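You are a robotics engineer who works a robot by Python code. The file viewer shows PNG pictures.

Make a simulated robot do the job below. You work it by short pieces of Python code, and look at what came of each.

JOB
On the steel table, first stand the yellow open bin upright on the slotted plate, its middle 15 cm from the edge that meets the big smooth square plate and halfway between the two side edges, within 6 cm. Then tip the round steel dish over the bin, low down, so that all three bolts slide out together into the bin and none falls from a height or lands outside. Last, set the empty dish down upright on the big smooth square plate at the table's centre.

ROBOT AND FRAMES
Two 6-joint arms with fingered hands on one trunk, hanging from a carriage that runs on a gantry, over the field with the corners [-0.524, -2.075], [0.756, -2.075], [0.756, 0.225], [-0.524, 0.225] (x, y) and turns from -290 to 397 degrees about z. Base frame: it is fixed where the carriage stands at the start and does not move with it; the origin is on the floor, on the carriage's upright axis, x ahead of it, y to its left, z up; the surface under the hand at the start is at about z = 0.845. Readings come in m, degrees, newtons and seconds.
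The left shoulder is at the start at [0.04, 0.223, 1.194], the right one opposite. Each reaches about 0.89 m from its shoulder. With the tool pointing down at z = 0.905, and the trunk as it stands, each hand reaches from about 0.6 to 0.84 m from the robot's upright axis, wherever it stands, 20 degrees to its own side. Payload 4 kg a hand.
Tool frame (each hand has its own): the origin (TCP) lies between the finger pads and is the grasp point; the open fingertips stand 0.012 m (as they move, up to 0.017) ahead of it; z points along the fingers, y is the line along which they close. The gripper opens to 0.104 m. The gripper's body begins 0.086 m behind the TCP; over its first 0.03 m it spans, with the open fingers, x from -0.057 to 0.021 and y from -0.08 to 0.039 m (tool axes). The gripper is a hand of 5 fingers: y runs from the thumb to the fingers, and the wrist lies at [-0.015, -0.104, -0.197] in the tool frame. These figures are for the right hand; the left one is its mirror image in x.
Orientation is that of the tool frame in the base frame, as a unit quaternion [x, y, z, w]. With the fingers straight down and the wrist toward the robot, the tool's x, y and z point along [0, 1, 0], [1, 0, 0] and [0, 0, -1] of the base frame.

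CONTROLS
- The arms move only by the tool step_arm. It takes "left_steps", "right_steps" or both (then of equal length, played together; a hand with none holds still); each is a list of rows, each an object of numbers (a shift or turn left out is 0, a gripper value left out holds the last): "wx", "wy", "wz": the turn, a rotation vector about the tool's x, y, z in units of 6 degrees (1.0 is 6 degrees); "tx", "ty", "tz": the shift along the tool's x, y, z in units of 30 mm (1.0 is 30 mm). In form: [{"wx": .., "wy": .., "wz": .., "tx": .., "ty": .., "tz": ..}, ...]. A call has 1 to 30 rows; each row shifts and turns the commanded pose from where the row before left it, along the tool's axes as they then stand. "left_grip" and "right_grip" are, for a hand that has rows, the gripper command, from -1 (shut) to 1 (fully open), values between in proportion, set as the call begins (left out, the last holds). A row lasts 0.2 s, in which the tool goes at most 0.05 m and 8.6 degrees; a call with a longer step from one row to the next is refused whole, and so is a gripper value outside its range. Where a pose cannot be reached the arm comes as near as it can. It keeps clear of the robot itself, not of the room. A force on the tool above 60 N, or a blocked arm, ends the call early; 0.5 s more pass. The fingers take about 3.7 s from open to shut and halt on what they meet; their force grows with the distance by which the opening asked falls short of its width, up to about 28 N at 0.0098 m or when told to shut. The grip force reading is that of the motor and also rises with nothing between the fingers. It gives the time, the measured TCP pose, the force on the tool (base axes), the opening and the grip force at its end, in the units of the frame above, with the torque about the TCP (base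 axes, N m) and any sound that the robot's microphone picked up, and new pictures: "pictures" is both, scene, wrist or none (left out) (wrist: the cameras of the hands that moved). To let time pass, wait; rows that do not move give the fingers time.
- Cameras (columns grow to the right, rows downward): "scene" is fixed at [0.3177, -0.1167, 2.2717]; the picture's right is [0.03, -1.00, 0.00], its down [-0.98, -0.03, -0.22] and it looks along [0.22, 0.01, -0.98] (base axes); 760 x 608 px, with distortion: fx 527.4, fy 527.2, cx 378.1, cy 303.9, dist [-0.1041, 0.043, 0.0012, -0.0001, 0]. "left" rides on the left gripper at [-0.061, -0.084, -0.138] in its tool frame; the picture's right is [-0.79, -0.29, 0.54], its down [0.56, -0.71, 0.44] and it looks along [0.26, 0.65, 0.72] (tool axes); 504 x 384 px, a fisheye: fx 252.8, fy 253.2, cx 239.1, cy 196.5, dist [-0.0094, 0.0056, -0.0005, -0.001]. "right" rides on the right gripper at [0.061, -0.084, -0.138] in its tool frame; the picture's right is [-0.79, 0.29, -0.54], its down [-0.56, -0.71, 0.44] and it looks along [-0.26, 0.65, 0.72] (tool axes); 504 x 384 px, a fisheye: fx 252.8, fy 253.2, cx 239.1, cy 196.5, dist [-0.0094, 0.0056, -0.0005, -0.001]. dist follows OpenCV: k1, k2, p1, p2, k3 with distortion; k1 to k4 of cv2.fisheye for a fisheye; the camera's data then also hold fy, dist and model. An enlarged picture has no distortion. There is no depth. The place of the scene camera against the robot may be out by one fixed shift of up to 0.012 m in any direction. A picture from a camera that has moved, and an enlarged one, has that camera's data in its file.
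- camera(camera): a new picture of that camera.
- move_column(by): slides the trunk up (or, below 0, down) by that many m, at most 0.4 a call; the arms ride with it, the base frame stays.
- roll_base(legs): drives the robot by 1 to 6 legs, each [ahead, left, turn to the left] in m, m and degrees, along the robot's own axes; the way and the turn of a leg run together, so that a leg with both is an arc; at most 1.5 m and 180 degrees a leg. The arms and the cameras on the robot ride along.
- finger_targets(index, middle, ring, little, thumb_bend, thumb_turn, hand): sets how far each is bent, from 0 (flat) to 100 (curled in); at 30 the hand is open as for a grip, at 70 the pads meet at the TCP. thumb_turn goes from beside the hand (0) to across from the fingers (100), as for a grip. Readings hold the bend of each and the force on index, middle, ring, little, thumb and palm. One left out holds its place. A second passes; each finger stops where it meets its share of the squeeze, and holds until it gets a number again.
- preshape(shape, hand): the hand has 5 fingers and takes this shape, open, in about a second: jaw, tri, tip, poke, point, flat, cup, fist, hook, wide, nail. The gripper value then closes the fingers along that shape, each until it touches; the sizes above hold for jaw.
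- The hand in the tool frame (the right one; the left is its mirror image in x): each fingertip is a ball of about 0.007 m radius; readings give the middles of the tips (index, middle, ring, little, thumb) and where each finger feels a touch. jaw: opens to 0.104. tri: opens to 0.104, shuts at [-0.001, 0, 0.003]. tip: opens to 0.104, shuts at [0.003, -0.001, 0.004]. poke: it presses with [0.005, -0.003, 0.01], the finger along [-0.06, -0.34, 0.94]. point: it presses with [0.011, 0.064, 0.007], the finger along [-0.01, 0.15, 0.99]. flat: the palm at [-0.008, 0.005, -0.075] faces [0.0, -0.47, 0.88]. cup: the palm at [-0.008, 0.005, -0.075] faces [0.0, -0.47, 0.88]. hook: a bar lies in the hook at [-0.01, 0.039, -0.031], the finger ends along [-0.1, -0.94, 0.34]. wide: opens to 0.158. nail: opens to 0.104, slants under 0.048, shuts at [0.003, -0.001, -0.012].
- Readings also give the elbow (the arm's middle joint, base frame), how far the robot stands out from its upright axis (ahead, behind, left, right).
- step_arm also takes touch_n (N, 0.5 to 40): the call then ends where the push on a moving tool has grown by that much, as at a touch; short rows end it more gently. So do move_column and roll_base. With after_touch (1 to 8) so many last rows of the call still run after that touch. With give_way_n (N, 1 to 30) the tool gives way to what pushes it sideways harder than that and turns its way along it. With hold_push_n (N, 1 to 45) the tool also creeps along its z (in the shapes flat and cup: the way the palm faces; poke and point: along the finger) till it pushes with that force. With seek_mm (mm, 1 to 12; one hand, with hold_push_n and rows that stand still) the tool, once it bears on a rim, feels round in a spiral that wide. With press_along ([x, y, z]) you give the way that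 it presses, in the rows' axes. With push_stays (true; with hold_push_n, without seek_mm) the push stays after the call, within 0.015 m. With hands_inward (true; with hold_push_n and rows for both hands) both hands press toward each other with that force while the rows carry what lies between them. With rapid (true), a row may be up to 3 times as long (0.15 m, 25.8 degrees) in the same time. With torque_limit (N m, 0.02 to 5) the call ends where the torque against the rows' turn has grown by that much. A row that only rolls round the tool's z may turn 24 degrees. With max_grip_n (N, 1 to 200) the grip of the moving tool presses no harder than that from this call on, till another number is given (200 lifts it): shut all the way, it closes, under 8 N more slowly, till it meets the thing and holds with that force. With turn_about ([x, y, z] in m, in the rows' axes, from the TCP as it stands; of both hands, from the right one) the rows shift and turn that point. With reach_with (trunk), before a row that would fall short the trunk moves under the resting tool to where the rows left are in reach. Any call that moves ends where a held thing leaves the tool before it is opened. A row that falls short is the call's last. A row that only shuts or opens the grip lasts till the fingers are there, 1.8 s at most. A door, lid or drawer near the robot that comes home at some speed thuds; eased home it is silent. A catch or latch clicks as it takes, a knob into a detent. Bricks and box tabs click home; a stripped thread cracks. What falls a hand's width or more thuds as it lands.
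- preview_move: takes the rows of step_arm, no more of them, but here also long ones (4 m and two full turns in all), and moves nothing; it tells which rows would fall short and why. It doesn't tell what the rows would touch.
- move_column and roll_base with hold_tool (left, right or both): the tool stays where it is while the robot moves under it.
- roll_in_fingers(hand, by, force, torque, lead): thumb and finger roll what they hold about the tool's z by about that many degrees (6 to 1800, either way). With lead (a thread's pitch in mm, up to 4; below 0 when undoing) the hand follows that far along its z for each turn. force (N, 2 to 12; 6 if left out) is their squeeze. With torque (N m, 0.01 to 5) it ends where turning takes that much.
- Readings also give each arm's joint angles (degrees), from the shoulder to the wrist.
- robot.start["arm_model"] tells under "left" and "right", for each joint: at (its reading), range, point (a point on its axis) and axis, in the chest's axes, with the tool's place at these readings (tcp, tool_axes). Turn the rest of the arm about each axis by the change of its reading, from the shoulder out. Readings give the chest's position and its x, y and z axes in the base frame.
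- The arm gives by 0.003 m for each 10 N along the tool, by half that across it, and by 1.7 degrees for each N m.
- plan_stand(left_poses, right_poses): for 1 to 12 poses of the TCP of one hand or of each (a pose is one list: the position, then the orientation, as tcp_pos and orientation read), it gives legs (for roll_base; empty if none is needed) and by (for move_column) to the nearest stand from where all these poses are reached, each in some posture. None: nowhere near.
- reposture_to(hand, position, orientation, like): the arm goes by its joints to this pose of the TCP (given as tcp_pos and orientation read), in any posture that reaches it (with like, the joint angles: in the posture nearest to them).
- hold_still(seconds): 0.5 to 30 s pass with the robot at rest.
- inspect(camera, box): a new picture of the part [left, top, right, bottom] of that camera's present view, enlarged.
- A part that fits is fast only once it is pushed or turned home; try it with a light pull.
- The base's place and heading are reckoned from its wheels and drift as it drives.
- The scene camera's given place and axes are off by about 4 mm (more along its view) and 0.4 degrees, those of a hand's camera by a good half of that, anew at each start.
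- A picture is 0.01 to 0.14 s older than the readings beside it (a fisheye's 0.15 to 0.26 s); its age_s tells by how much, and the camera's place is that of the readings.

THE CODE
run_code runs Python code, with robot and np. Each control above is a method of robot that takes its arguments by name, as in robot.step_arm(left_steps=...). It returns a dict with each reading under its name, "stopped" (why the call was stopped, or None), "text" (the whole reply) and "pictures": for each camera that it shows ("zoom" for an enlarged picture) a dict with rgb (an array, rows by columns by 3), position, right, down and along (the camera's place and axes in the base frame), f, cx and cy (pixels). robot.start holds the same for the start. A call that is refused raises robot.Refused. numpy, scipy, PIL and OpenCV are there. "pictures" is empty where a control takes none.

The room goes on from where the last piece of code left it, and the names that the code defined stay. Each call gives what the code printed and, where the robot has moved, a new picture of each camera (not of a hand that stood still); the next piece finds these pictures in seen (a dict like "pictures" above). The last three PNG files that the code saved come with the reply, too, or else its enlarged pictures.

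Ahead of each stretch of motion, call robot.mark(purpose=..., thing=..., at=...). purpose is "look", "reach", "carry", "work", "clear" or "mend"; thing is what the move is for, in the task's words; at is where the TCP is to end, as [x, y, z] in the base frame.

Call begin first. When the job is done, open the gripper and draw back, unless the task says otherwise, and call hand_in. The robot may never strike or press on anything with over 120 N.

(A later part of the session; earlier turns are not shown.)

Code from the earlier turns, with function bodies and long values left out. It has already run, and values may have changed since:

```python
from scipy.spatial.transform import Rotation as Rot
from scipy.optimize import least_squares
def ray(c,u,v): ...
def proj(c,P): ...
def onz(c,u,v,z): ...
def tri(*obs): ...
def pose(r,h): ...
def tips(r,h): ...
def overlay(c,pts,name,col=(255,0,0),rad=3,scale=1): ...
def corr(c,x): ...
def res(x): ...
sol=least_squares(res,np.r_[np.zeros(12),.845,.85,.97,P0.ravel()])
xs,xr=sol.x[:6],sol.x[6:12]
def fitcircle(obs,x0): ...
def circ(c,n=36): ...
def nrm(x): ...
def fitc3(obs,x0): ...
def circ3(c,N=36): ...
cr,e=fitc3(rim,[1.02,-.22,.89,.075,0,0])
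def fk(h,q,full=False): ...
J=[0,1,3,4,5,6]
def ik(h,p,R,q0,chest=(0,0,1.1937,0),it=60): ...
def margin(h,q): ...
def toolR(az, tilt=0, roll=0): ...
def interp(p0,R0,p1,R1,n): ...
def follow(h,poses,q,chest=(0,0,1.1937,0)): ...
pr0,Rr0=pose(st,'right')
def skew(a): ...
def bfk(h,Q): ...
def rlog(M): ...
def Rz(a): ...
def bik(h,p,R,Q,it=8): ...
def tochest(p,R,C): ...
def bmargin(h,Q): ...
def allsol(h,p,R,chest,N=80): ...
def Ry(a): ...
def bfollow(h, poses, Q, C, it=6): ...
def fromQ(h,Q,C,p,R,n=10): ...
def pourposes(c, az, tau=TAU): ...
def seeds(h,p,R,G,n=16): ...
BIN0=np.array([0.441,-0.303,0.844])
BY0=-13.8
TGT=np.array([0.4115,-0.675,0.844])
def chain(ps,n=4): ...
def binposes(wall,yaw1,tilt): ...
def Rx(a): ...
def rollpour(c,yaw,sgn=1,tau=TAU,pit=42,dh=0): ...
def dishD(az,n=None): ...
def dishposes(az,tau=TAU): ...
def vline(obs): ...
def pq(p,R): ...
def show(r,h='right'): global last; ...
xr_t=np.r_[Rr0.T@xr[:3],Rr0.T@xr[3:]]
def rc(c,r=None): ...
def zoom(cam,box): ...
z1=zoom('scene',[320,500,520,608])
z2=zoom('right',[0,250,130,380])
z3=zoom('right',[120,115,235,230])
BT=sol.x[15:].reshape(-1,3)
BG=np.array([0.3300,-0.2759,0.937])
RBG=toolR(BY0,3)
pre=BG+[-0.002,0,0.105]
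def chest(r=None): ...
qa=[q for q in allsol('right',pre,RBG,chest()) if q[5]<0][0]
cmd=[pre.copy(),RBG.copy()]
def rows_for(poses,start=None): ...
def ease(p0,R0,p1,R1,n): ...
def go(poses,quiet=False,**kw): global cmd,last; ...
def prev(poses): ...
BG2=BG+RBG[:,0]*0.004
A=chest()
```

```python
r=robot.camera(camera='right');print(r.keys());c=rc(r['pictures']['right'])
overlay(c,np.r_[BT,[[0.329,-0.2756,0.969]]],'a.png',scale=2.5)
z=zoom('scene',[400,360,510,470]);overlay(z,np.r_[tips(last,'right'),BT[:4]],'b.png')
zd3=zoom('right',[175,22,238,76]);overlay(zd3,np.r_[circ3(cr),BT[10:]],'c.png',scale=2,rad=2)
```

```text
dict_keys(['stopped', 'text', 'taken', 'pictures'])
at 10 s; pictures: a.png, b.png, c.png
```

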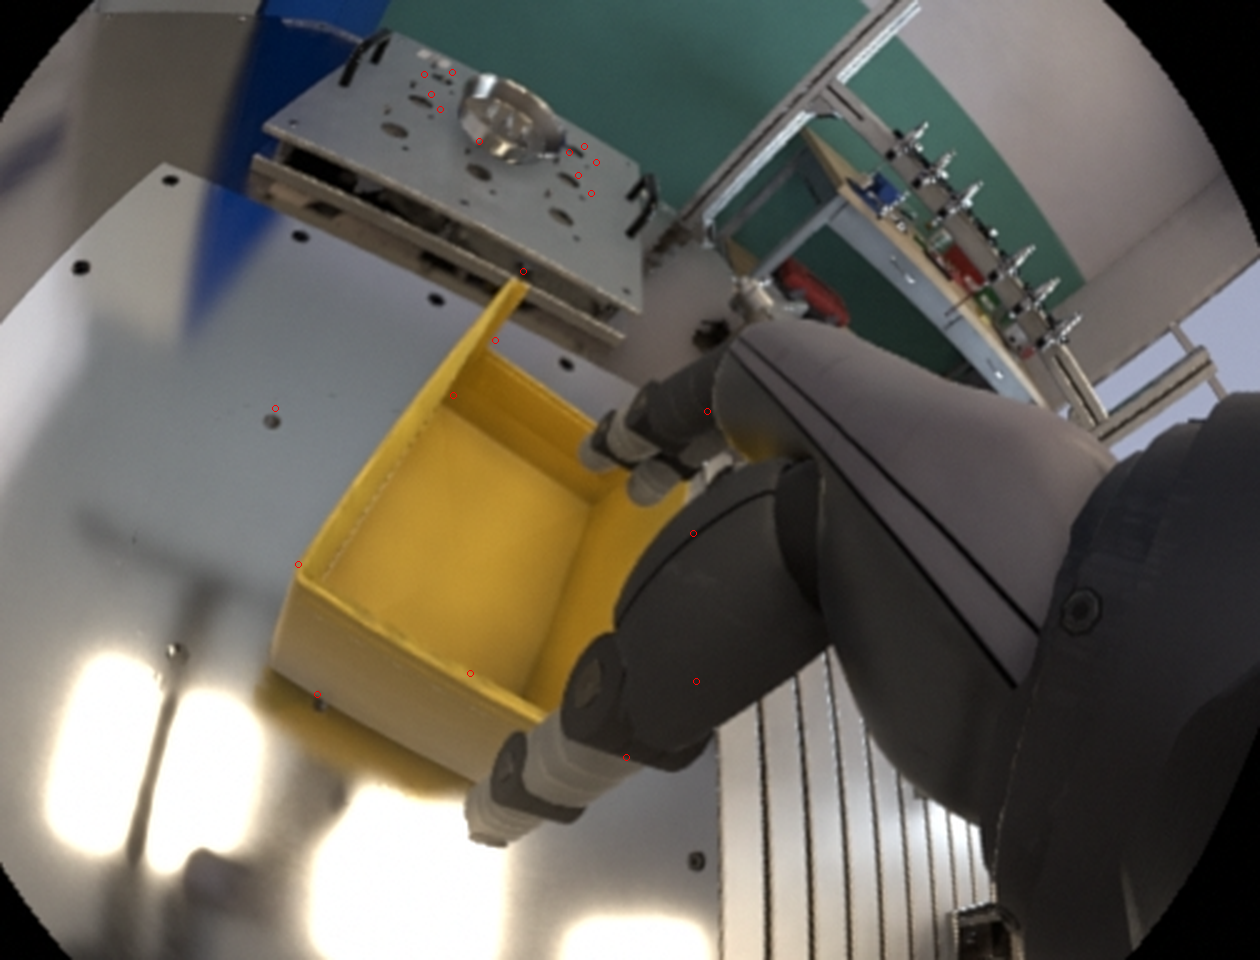

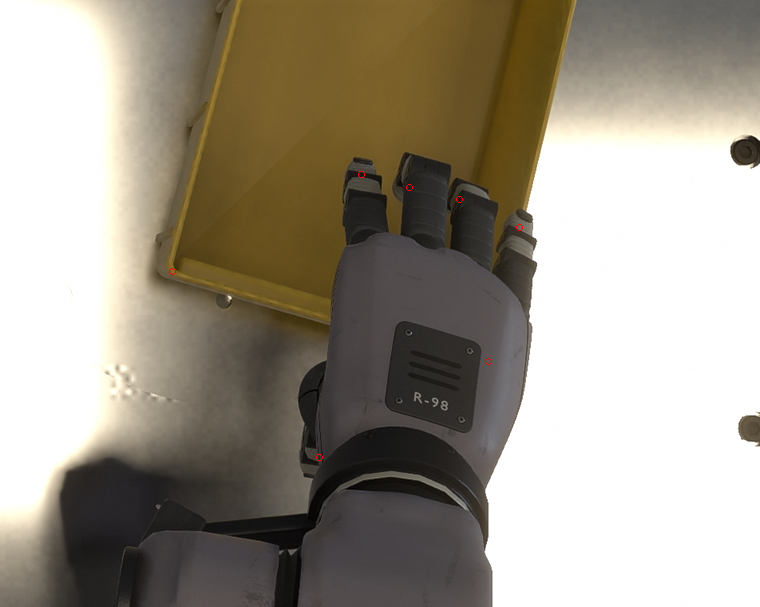

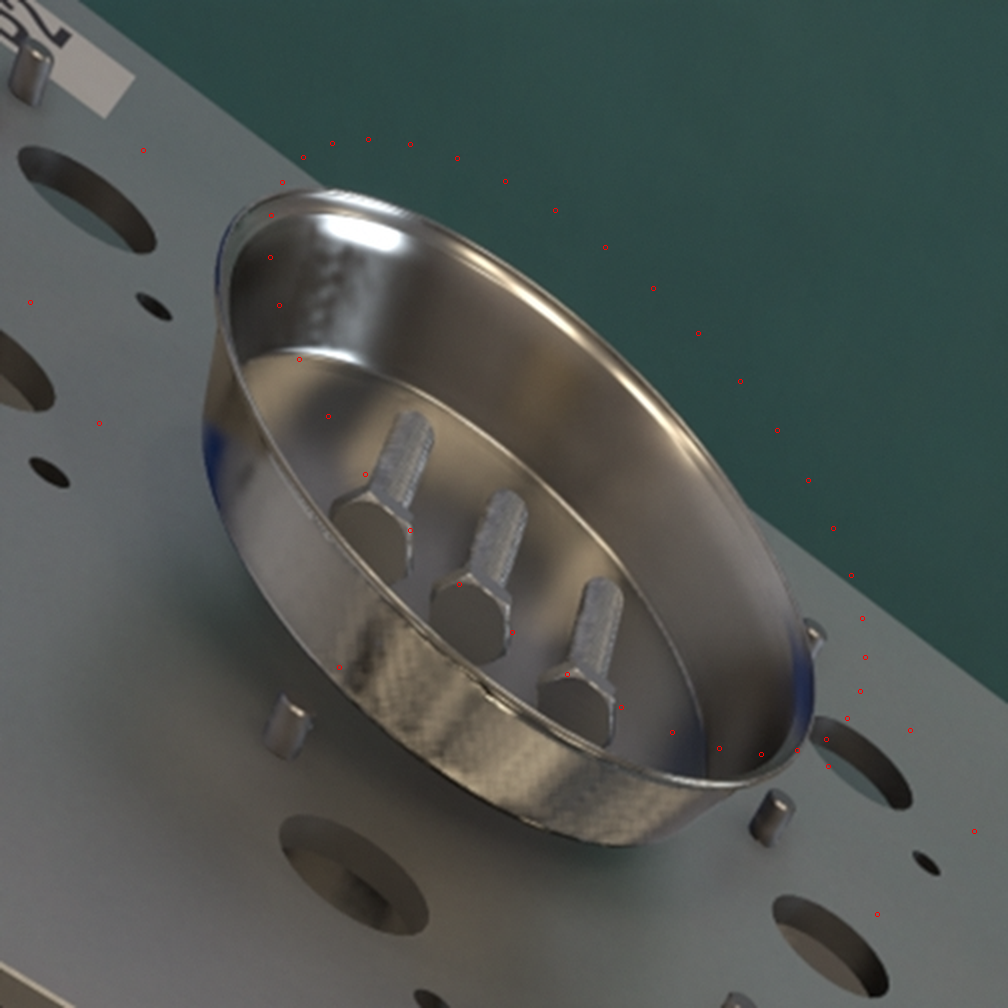

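```python
BG2=BG+RBG[:,0]*0.004+[-0.001,0,-0.001]
robot.mark(purpose='reach',thing='yellow open bin',at=BG2.tolist())
r=go(ease(*cmd,BG2,RBG,9),right_grip=-0.3,quiet=True);print(r['right_force'],r['right_opening'],r['right_finger forces'])
if not r['stopped'] and np.linalg.norm(r['right_force'])<4:
    r=go([tuple(cmd)],right_grip=-1)
```

```text
err mm [-1.   0.4 -0.1] deg [ 0.2 -0.3  0.1] stopped None
[-0.3, -0.2, 0.4] 0.0361 [0.0, 0.0, 0.0, 0.0, 0.0, 0.1]
err mm [-0.8  0.5  0.2] deg [ 0.1 -0.2  0.2] stopped None
stopped None
clock 13.6
right_tcp_pos [0.3292, -0.2715, 0.9362]
right_orientation [0.786, 0.618, 0.018, 0.021]
right_force [-0.4, 0.0, 0.1]
right_ft_torque [0.01, 0.05, 0.12]
right_opening 0.0
right_gripper_force 27.6
right_bend [69.0, 71.0, 71.0, 71.0, 70.0, 100.0]
right_finger forces [11.8, 3.1, 2.5, 3.0, 20.3, 0.0]
right_fingertips [[0.006, 0.0036, 0.0045], [-0.01, 0.0044, 0.003], [-0.0263, 0.0043, -0.0005], [-0.0433, 0.0038, -0.0115], [0.0002, -0.0079, 0.0029]]
right_joint angles [16.9, -4.3, 0.0, 98.3, -13.1, -75.9, 12.2]
right_elbow [-0.0725, -0.1981, 1.0142]
chest position [-0.2438, 0.0002, 1.3332]
robot x, y, heading [-0.2444, -0.0015, 0.0]
** left_mean force [0.03, -0.09, 0.02]
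** right_mean force [0.39, 0.06, 0.37]
** right_touch [[0.0062, -0.0013, 0.0029], [-0.0102, -0.0014, 0.0028], [-0.0255, 0.0001, 0.0007], [-0.0441, -0.0013, -0.0121], [0.0001, -0.0034, 0.0031]]
** right joints allow a turn about the tool's z of [110.0, -120.0]
at 14 s; pictures: scene, right
```

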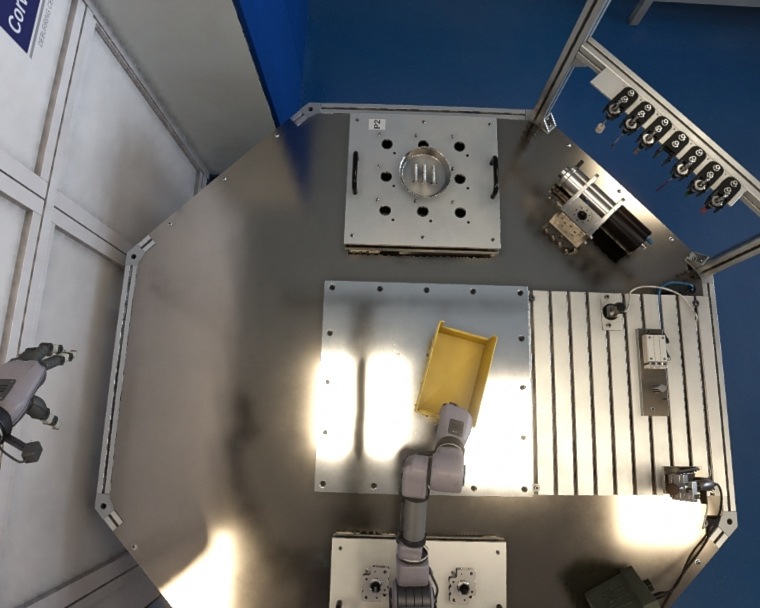

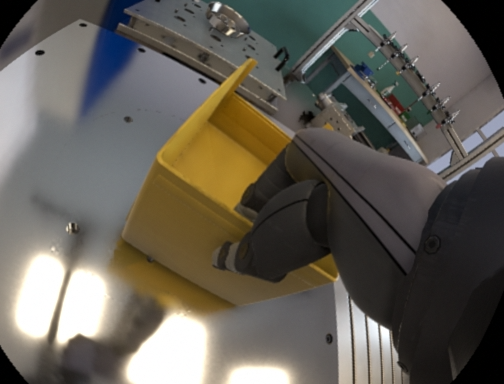

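```python
g0=zoom('right',[100,110,340,330]);overlay(g0,[],'a.png',scale=2);im0=rc(seen['right']);r_grip=last
robot.mark(purpose='carry',thing='yellow open bin',at=(BG2+TGT-BIN0).tolist())
r=go(ease(*cmd,BG2+[0,-0.005,0.055],RBG,6))
g1=zoom('right',[100,110,340,330]);overlay(g1,[],'b.png',scale=2)
```

```text
err mm [-0.2 -1.8  0.8] deg [ 0.1  0.2 -0. ] stopped None
stopped None
clock 16.1
right_tcp_pos [0.3298, -0.2788, 0.9918]
right_orientation [0.787, 0.617, 0.015, 0.019]
right_force [0.1, -0.6, -3.5]
right_ft_torque [0.11, 0.31, 0.03]
right_opening 0.0
right_gripper_force 27.8
right_bend [68.0, 71.0, 71.0, 72.0, 70.0, 100.0]
right_finger forces [21.3, 5.1, 2.7, 1.7, 30.2, 0.1]
right_fingertips [[0.006, 0.0045, 0.0051], [-0.01, 0.0044, 0.003], [-0.0258, 0.0029, -0.0002], [-0.0437, 0.0042, -0.0124], [0.0005, -0.0066, 0.0027]]
right_joint angles [21.5, -3.7, 0.0, 103.4, -12.3, -85.8, 10.4]
right_elbow [-0.05, -0.2007, 1.0244]
chest position [-0.2442, 0.0001, 1.3333]
robot x, y, heading [-0.2444, -0.0015, 0.0]
** right_touch [[0.0063, 0.0012, 0.0026], [-0.009, -0.0009, 0.0019], [-0.0246, -0.0013, -0.0016], [-0.0427, -0.0011, -0.0144], [-0.0008, -0.0022, 0.0031]]
** right joints allow a turn about the tool's z of [90.0, -100.0]
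at 16 s; pictures: scene, right, a.png, b.png
```

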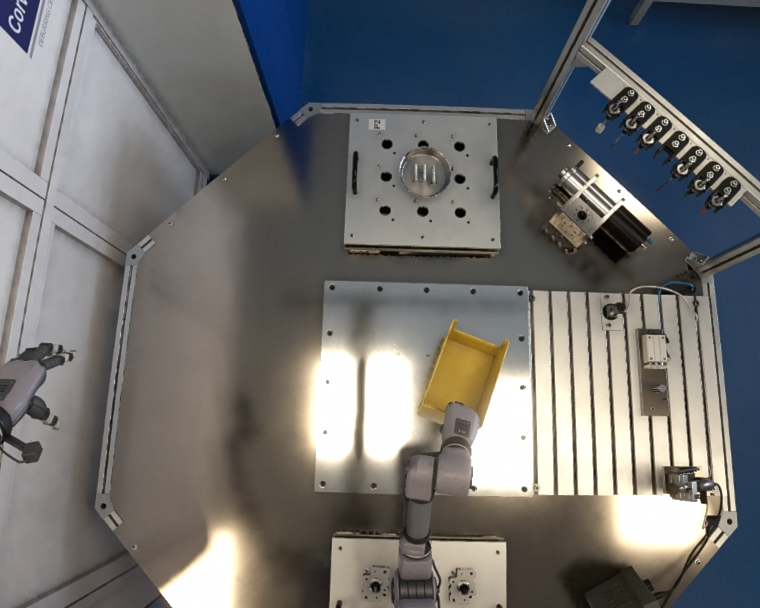

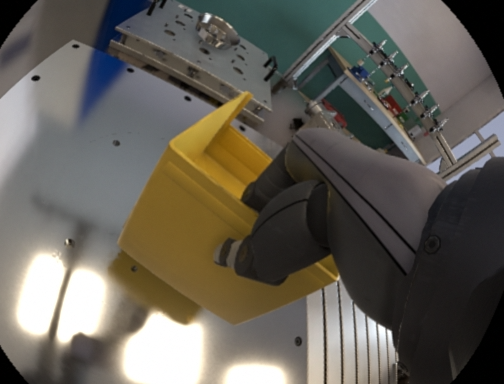

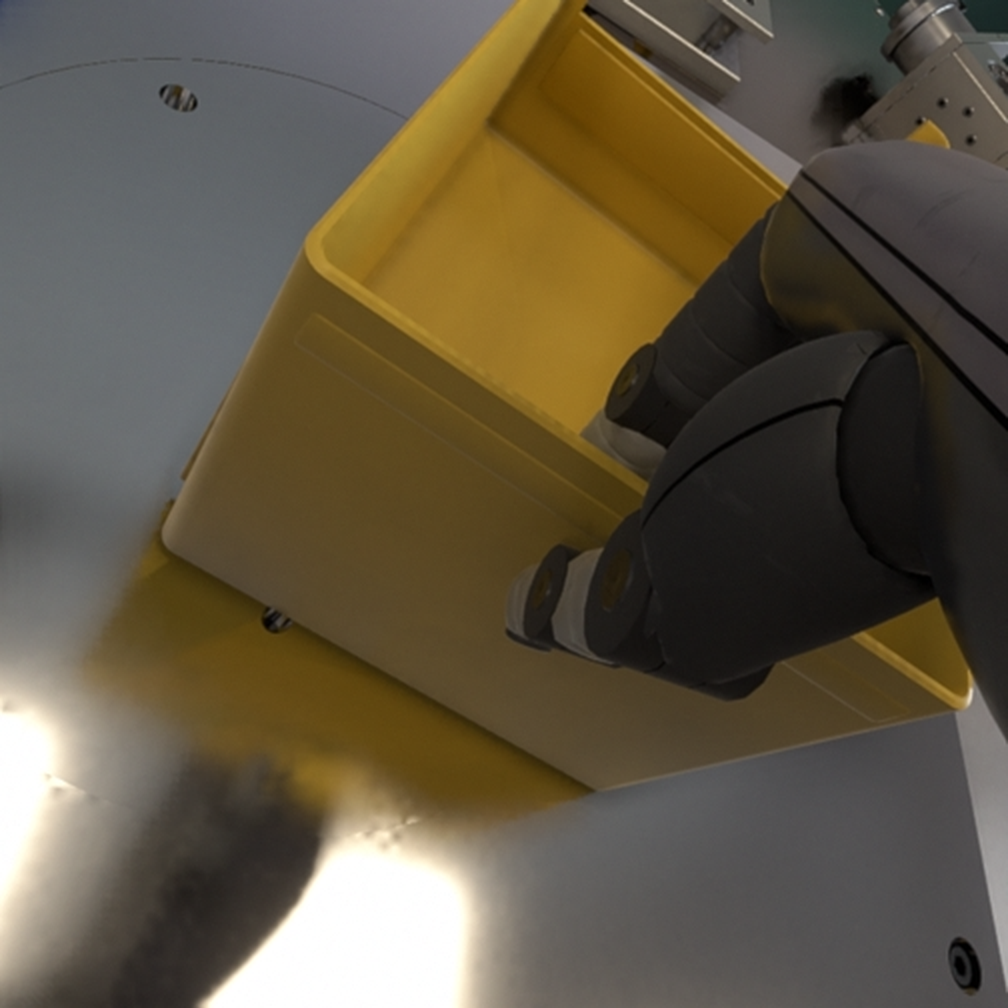

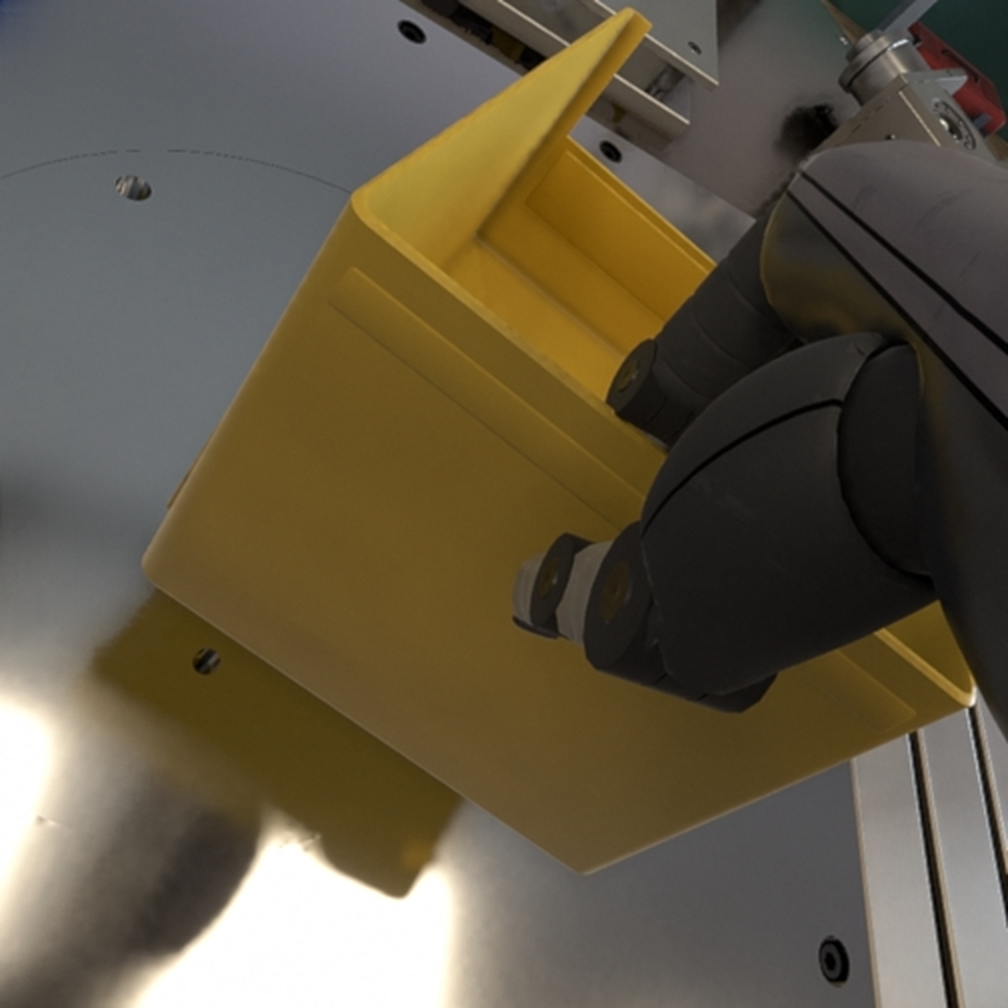

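```python
zb4=zoom('scene',[405,305,525,440])
BM=dict(tBL=[-0.1155,0.073,0.125],tBR=[-0.1155,-0.073,0.125],tFL=[0.1155,0.073,0.125],tFR=[0.1155,-0.073,0.125],bBL=[-0.1155,0.073,0.002],bBR=[-0.1155,-0.073,0.002],bFL=[0.1155,0.073,0.],bFR=[0.1155,-0.073,0.],fFL=[0.110,0.066,0.006])
def fitbin(obs,x0):
    def f(x):
        R=Rot.from_euler('xyz',x[3:],degrees=True).as_matrix();o=[]
        for c,k,u,v in obs:
            p=x[:3]+R@BM[k];q,d=ray(c,u,v);o+=list(np.cross(p-q,d))
        return o
    s=least_squares(f,x0);return s.x,np.linalg.norm(np.reshape(s.fun,(-1,3)),axis=1).round(4)
o0=[(g0,k,u/2,v/2) for k,u,v in [('tBL',312,248),('tBR',970,703),('bBL',164,540),('bBR',593,789),('fFL',488,123)]]
o1=[(g1,k,u/2,v/2) for k,u,v in [('tBL',357,200),('tBR',975,700),('bBL',143,570),('bBR',584,873),('fFL',476,238),('tFL',629,9)]]
b0,e=fitbin(o0,np.r_[BIN0,0,0,BY0]);print(b0,e)
b1,e=fitbin(o1,np.r_[BIN0,0,0,BY0]);print(b1,e)
def binpts(b):return b[:3]+np.array(list(BM.values()))[:8]@Rot.from_euler('xyz',b[3:],degrees=True).as_matrix().T
print(binpts(b1))
overlay(zb4,binpts(b1),'a.png')
```

```text
[  0.4424  -0.302    0.8392   0.7105  -0.0343 -13.6981] [0.0017 0.0025 0.0035 0.0034 0.0006]
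[  0.4182  -0.3155   0.8735  -0.9261  11.8669 -20.0462] [0.0017 0.0022 0.0028 0.0026 0.0008 0.0002]
[[ 0.3616 -0.215   1.0185]
 [ 0.312  -0.3523  1.0208]
 [ 0.574  -0.2925  0.9709]
 [ 0.5244 -0.4298  0.9733]
 [ 0.3372 -0.2082  0.8981]
 [ 0.2876 -0.3455  0.9004]
 [ 0.5492 -0.2855  0.8486]
 [ 0.4996 -0.4229  0.8509]]
at 16 s; pictures: a.png
```

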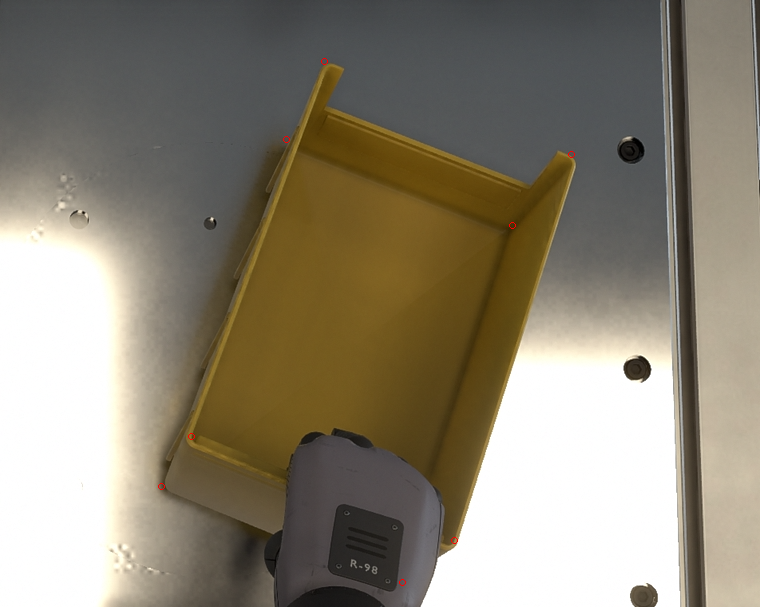

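```python
from scipy.interpolate import CubicSpline,PchipInterpolator
def spline(keys,n,ts=None):
    # smooth path from cmd through the key poses
    K=[tuple(cmd)]+[(np.array(p),R) for p,R in keys]
    P=np.array([k[0] for k in K]);Rs=Rot.from_matrix([k[1] for k in K])
    if ts is None:
        d=np.hypot(np.linalg.norm(np.diff(P,axis=0),axis=1),0.25*(Rs[1:]*Rs[:-1].inv()).magnitude());ts=np.r_[0,np.cumsum(d)]
    ts=np.array(ts,float)/ts[-1]
    q=Rs.as_quat()
    for i in range(1,len(q)):
        if q[i]@q[i-1]<0:q[i]*=-1
    k=np.arange(n)+0.5;v=np.minimum(1,np.minimum(k,n-k)/3.0);s=np.cumsum(v)/v.sum()
    return list(zip(PchipInterpolator(ts,P)(s),Rot.from_quat(PchipInterpolator(ts,q)(s)).as_matrix()))
def sim(poses,C=None,q=None,every=4):
    C=chest() if C is None else C;q=np.array(last['right_joint angles']) if q is None else q
    o=follow('right',poses,q,C);Q=np.array([q]+[x[0] for x in o])
    print('maxerr',round(max(x[1] for x in o),4),'maxstep',np.abs(np.diff(Q,axis=0)).max(0)[J].round(),'margin',bmargin('right',Q).min().round(),'low elbow/wrist',min(x[2][3][2] for x in o).round(3),min(x[2][5][2] for x in o).round(3))
    for x in o[every-1::every]+[o[-1]]:print('  ',x[0][J].round(),x[2][3])
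    return o[-1][0]
YAW1=-12
Rb1=Rot.from_euler('xyz',b1[3:]-[0.7,0,0],degrees=True).as_matrix();pm,Rm=pose(last,'right')
dR=Rz(YAW1)[0]@Rb1.T
pT=TGT+dR@(pm-(b1[:3]+[-0.001,-0.001,0.004]));RT_=dR@Rm
print(pT,Rot.from_matrix(RT_@toolR(0).T).as_euler('xyz',degrees=True))
path=spline([(cmd[0]+[0,-0.06,0.01],Rz(-19)[0]@Rb1.T@Rm),(pT+[0.004,0.06,0.05],RT_),(pT+[0,0,0.015],RT_)],20)
sim(path);prev(path)
```

```text
[ 0.2982 -0.648   0.9364] [  0.3574 -14.7446  -5.9842]
maxerr 0.0001 maxstep [2. 6. 5. 5. 4. 6.] margin 19.0 low elbow/wrist 1.01 1.115
   [ 15.   4. 109.  -7. -75.  13.] [-0.0853 -0.2457  1.0098]
   [ 11.  23. 108.  10. -68.  18.] [-0.1129 -0.3591  1.0292]
   [  6.  44. 102.  31. -54.  19.] [-0.1504 -0.4626  1.0904]
   [  5.  55.  89.  50. -42.   7.] [-0.158  -0.5047  1.1389]
   [ 10.  54.  75.  60. -40. -10.] [-0.1386 -0.4997  1.1373]
   [ 10.  54.  75.  60. -40. -10.] [-0.1386 -0.4997  1.1373]
every row is in reach
right fingertips at the last pose, as now bent (base frame): [[0.305, -0.643, 0.948], [0.301, -0.659, 0.95], [0.298, -0.675, 0.952], [0.294, -0.692, 0.965], [0.292, -0.648, 0.948]]
at 16 s; pictures: scene
```

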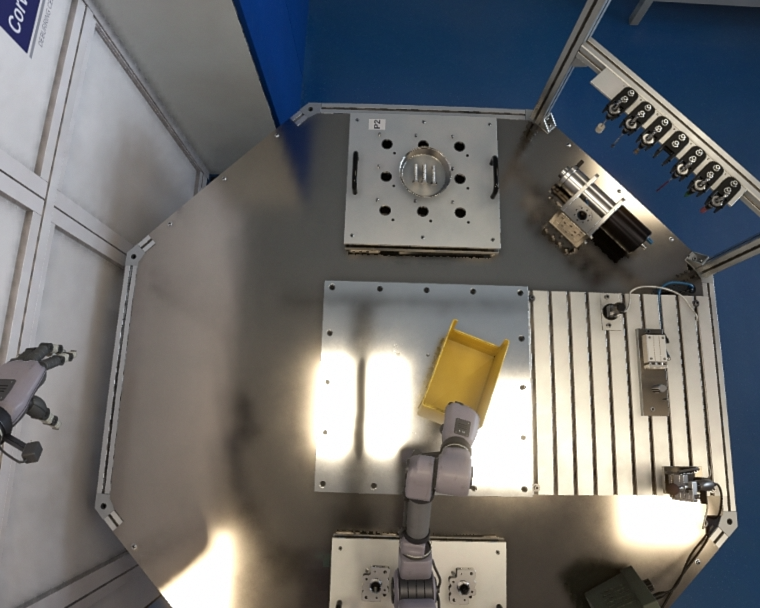

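```python
robot.mark(purpose='carry',thing='yellow open bin',at=pT.tolist())
path=spline([(cmd[0]+[0,-0.06,0.01],Rz(-19)[0]@Rb1.T@Rm),(pT+[0.004,0.06,0.05],RT_),(pT+[0,0,0.02],RT_)],20)
r=go(path)
g2=zoom('right',[100,110,340,330]);overlay(g2,[],'a.png',scale=2)
z=zoom('scene',[510,260,750,530]);overlay(z,binpts(np.r_[TGT+[0,0,0.02],0,0,YAW1]),'b.png')
```

```text
err mm [ 0.  -0.7  0.4] deg [ 0.  -0.3 -0.1] stopped None
stopped None
clock 20.6
right_tcp_pos [0.2982, -0.6487, 0.9568]
right_orientation [0.737, 0.663, 0.09, 0.095]
right_force [0.4, 0.5, -1.1]
right_ft_torque [-0.01, 0.02, 0.01]
right_opening 0.0019
right_gripper_force 0.1
right_bend [70.0, 70.0, 71.0, 70.0, 65.0, 100.0]
right_finger forces [0.0, 0.0, 0.1, 0.1, 0.1, 0.0]
right_fingertips [[0.0063, 0.0008, 0.0032], [-0.0105, 0.0054, 0.0036], [-0.026, 0.0039, 0.0], [-0.0448, 0.0091, -0.0131], [-0.003, -0.0079, -0.0002]]
right_joint angles [9.7, 54.2, 0.0, 75.6, 60.6, -39.5, -8.8]
right_elbow [-0.1418, -0.5014, 1.1389]
chest position [-0.244, -0.0, 1.3333]
robot x, y, heading [-0.2444, -0.0015, 0.0]
** right joints allow a turn about the tool's z of [140.0, -40.0]
at 21 s; pictures: scene, right, a.png, b.png
```

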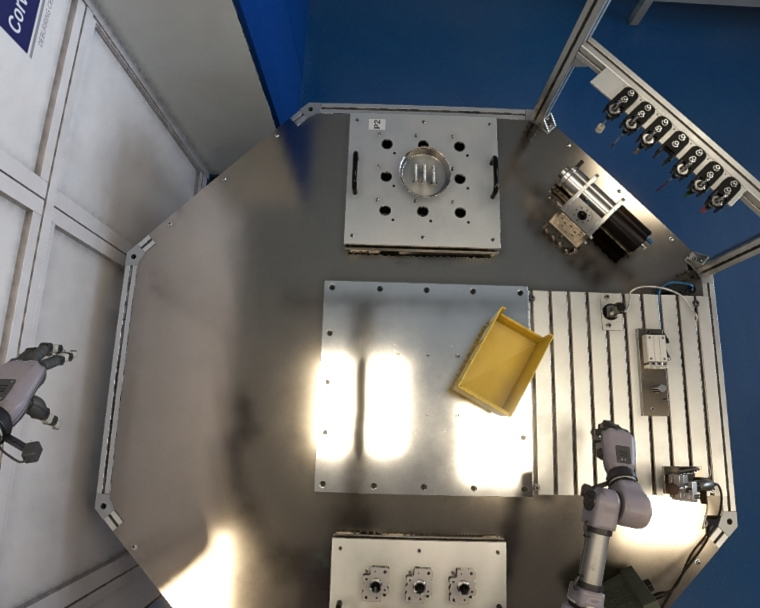

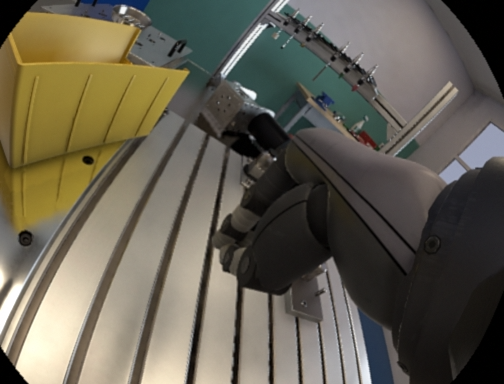

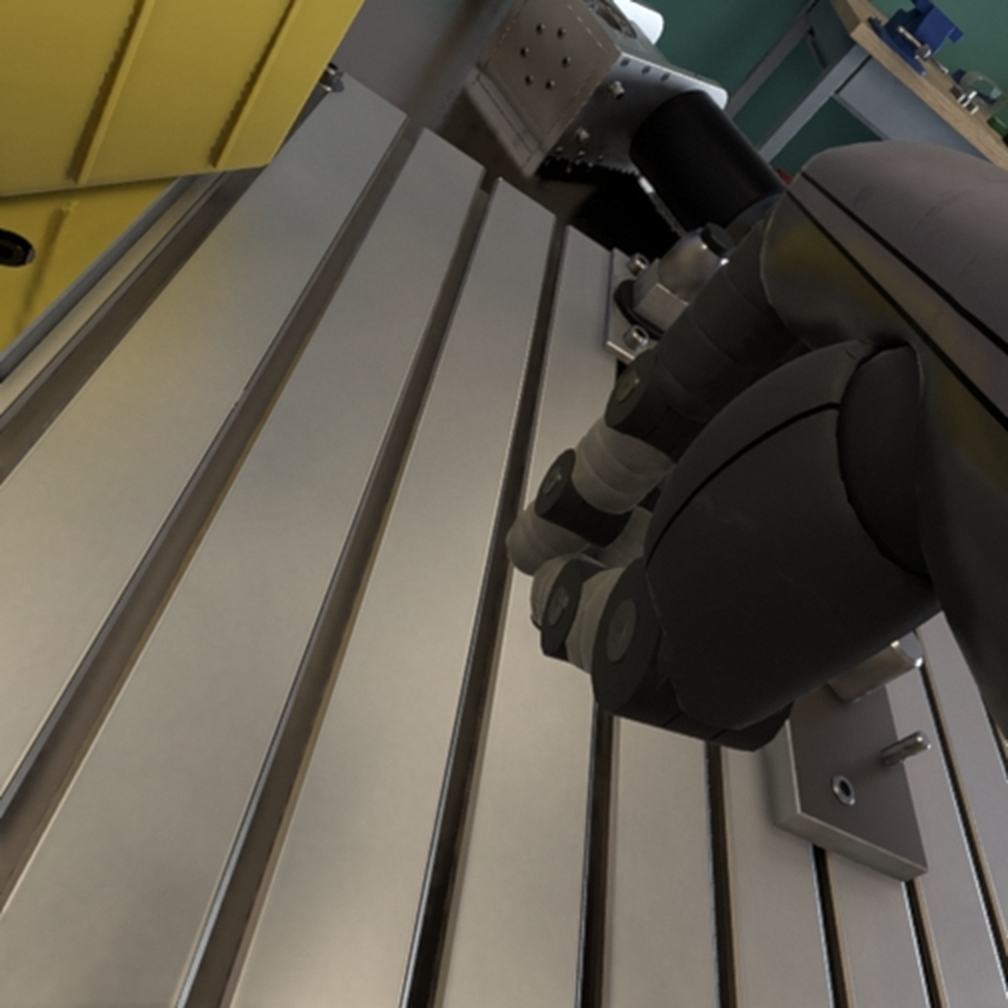

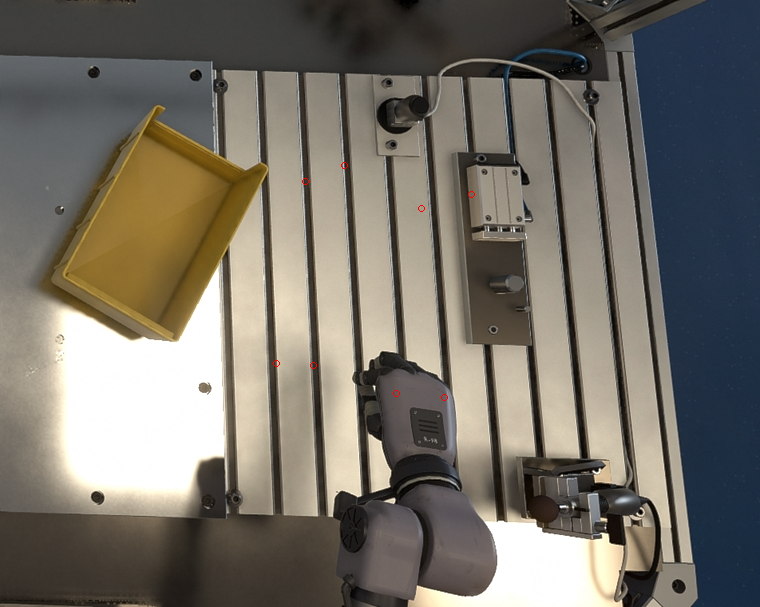

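```python
print(last['text'])
zb5=zoom('scene',[440,295,565,425])
ob=[(z,'tBL',55,266),(z,'tBR',176,340),(z,'tFL',158,105),(z,'tFR',267,168)]
P=np.array([onz(c,u,v,0.969) for c,k,u,v in ob]);print(P)
BIN0=np.r_[P.mean(0)[:2],0.844];d=P[2]+P[3]-P[0]-P[1];BY0=np.degrees(np.arctan2(d[1],d[0]));print(BIN0,BY0)
overlay(zb5,binpts(np.r_[BIN0,0,0,BY0]),'a.png')
zh=zoom('scene',[575,410,655,490]);overlay(zh,tips(last,'right'),'b.png')
zh2=zoom('right',[195,170,305,300]);overlay(zh2,tips(last,'right'),'c.png',scale=2);r_shut=last
def binposes(wall,yaw1,tilt,dep=0.1):
    off,az={'back':([-0.115,0,dep],0),'left':([0,0.073,dep],-90),'right':([0,-0.073,dep],90)}[wall]
    def P(c,y,dz):A=Rz(y)[0];return (c+A@off+[0,0,dz],A@toolR(az,tilt))
    return [P(BIN0,BY0,0.07),P(BIN0,BY0,0),P(BIN0,BY0,0.015),P(TGT,yaw1,0.015),P(TGT,yaw1,0),P(TGT,yaw1,0.07)]
for wall in ('back','left','right'):
    for y1 in (-12,-30,-45):
        print(wall,y1);sim(chain([tuple(cmd)]+binposes(wall,y1,15),6),every=12)
```

```text
clock: 20.6
left_tcp_pos: [0.35, 0.4251, 1.4008]
left_orientation: [0.707, 0.707, 0.0, 0.0]
left_force: [-0.1, -0.3, -0.3]
left_ft_torque: [-0.03, -0.04, 0.01]
left_opening: 0.1035
left_gripper_force: 0.1
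left_shape: jaw
left_bend: [30.0, 30.0, 30.0, 30.0, 30.0, 98.0]
left_finger forces: [0.0, 0.0, 0.0, 0.0, 0.0, 0.0]
left_fingertips: [[-0.0108, 0.0581, 0.0033], [0.0101, 0.0591, 0.0035], [0.0313, 0.0583, -0.0006], [0.0558, 0.0554, -0.0179], [0.0, -0.0589, 0.0019]]
left_joint angles: [-22.2, 145.3, 0.0, 68.3, -22.4, 50.0, 164.1]
left_elbow: [-0.0683, 0.4211, 1.5832]
right_tcp_pos: [0.2982, -0.6487, 0.9568]
right_orientation: [0.737, 0.663, 0.09, 0.095]
right_force: [0.4, 0.5, -1.1]
right_ft_torque: [-0.01, 0.02, 0.01]
right_opening: 0.0019
right_gripper_force: 0.1
right_shape: jaw
right_bend: [70.0, 70.0, 71.0, 70.0, 65.0, 100.0]
right_finger forces: [0.0, 0.0, 0.1, 0.1, 0.1, 0.0]
right_fingertips: [[0.0063, 0.0008, 0.0032], [-0.0105, 0.0054, 0.0036], [-0.026, 0.0039, 0.0], [-0.0448, 0.0091, -0.0131], [-0.003, -0.0079, -0.0002]]
right_joint angles: [9.7, 54.2, 0.0, 75.6, 60.6, -39.5, -8.8]
right_elbow: [-0.1418, -0.5014, 1.1389]
right joints allow a turn about the tool's z of: [140.0, -40.0]
trunk travel left (down, up): [-0.507, 0.293]
robot x, y, heading: [-0.2444, -0.0015, 0.0]
stands out: [0.669, 0.094, 0.547, 0.711]
chest position: [-0.244, -0.0, 1.3333]
chest axes: [[1.0, 0.0, 0.0], [0.0, 1.0, 0.0], [0.0, 0.0, 1.0]]
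[[ 0.4163 -0.2963  0.969 ]
 [ 0.3372 -0.4329  0.969 ]
 [ 0.6091 -0.4188  0.969 ]
 [ 0.5372 -0.5445  0.969 ]]
[ 0.4749 -0.4231  0.844 ] -30.79195111920958
back -12
maxerr 0.0001 maxstep [ 4. 10. 10. 18.  8. 18.] margin 26.0 low elbow/wrist 1.021 1.107
   [ 20.   3.  87. -24. -62.  34.] [-0.0584 -0.2411  1.0206]
   [  9.  53.  78.  49. -39.   4.] [-0.143  -0.4971  1.132 ]
   [  7.  59.  84.  51. -42.  10.] [-0.1523 -0.519   1.1628]
   [  7.  59.  84.  51. -42.  10.] [-0.1523 -0.519   1.1628]
back -30
maxerr 0.0001 maxstep [ 4. 10. 10. 18.  8. 18.] margin 26.0 low elbow/wrist 1.021 1.107
   [ 20.   3.  87. -24. -62.  34.] [-0.0584 -0.2411  1.0206]
   [ 11.  42.  83.  15. -49.  34.] [-0.1271 -0.4537  1.0879]
   [ 11.  47.  90.  19. -56.  36.] [-0.1283 -0.4753  1.1098]
   [ 11.  47.  90.  19. -56.  36.] [-0.1283 -0.4753  1.1098]
back -45
maxerr 0.0002 maxstep [ 4. 10. 10. 18.  8. 18.] margin 26.0 low elbow/wrist 1.021 1.107
   [ 20.   3.  87. -24. -62.  34.] [-0.0584 -0.2411  1.0206]
   [ 18.  31.  80.  -5. -60.  47.] [-0.0836 -0.4019  1.0634]
   [ 20.  34.  86.  -2. -68.  44.] [-0.0774 -0.417   1.077 ]
   [ 20.  34.  86.  -2. -68.  44.] [-0.0774 -0.417   1.077 ]
left -12
maxerr 0.2184 maxstep [20. 16. 33. 42. 17. 35.] margin 0.0 low elbow/wrist 1.063 1.13
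   [ 69.  -4.   2. -43. -93. 129.] [ 0.1075 -0.2002  1.1858]
   [ 76.  16.   2. -55. -63. 114.] [ 0.1245 -0.3171  1.2825]
   [ 75.  16.   2. -51. -70. 105.] [ 0.1232 -0.317   1.2746]
   [ 75.  16.   2. -51. -70. 105.] [ 0.1232 -0.317   1.2746]
left -30
maxerr 0.1352 maxstep [20. 16. 33. 42. 17. 35.] margin 0.0 low elbow/wrist 1.063 1.13
   [ 69.  -4.   2. -43. -93. 129.] [ 0.1075 -0.2002  1.1858]
   [ 68.  15.   2. -44. -78. 114.] [ 0.0945 -0.312   1.1839]
   [ 68.  15.  10. -44. -84. 109.] [ 0.1253 -0.3133  1.2806]
   [ 68.  15.  10. -44. -84. 109.] [ 0.1253 -0.3133  1.2806]
left -45
maxerr 0.163 maxstep [20. 16. 33. 42. 17. 35.] margin 0.0 low elbow/wrist 1.063 1.13
   [ 69.  -4.   2. -43. -93. 129.] [ 0.1075 -0.2002  1.1858]
   [ 70.  15.   2. -38. -87. 120.] [ 0.0992 -0.3115  1.1933]
   [ 74.  15.   2. -40. -90. 118.] [ 0.1072 -0.3143  1.2143]
   [ 74.  15.   2. -40. -90. 118.] [ 0.1072 -0.3143  1.2143]
right -12
maxerr 0.2915 maxstep [18.  6. 23.  9. 10. 18.] margin 0.0 low elbow/wrist 1.14 1.127
   [ 58.  29.  30.  66. -90. -89.] [ 0.0885 -0.3876  1.2514]
   [  60.   39.   30.   53. -115. -129.] [ 0.0658 -0.4306  1.2746]
   [  64.   39.   30.   51. -115. -128.] [ 0.0678 -0.4333  1.2981]
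   [  64.   39.   30.   51. -115. -128.] [ 0.0678 -0.4333  1.2981]
right -30
maxerr 0.2765 maxstep [18.  6. 23.  9. 10. 18.] margin 0.0 low elbow/wrist 1.14 1.127
   [ 58.  29.  30.  66. -90. -89.] [ 0.0885 -0.3876  1.2514]
   [  57.   43.   30.   66. -115. -109.] [ 0.0496 -0.4494  1.272 ]
   [  62.   44.   30.   63. -115. -107.] [ 0.0514 -0.4525  1.2956]
   [  62.   44.   30.   63. -115. -107.] [ 0.0514 -0.4525  1.2956]
right -45
maxerr 0.2168 maxstep [18.  6. 23.  9. 10. 18.] margin 11.0 low elbow/wrist 1.14 1.127
   [ 58.  29.  30.  66. -90. -89.] [ 0.0885 -0.3876  1.2514]
   [  54.   45.   30.   76. -101.  -92.] [ 0.037  -0.4607  1.2644]
   [  59.   46.   30.   72. -104.  -90.] [ 0.0389 -0.4648  1.2898]
   [  59.   46.   30.   72. -104.  -90.] [ 0.0389 -0.4648  1.2898]
at 21 s; pictures: a.png, b.png, c.png
```

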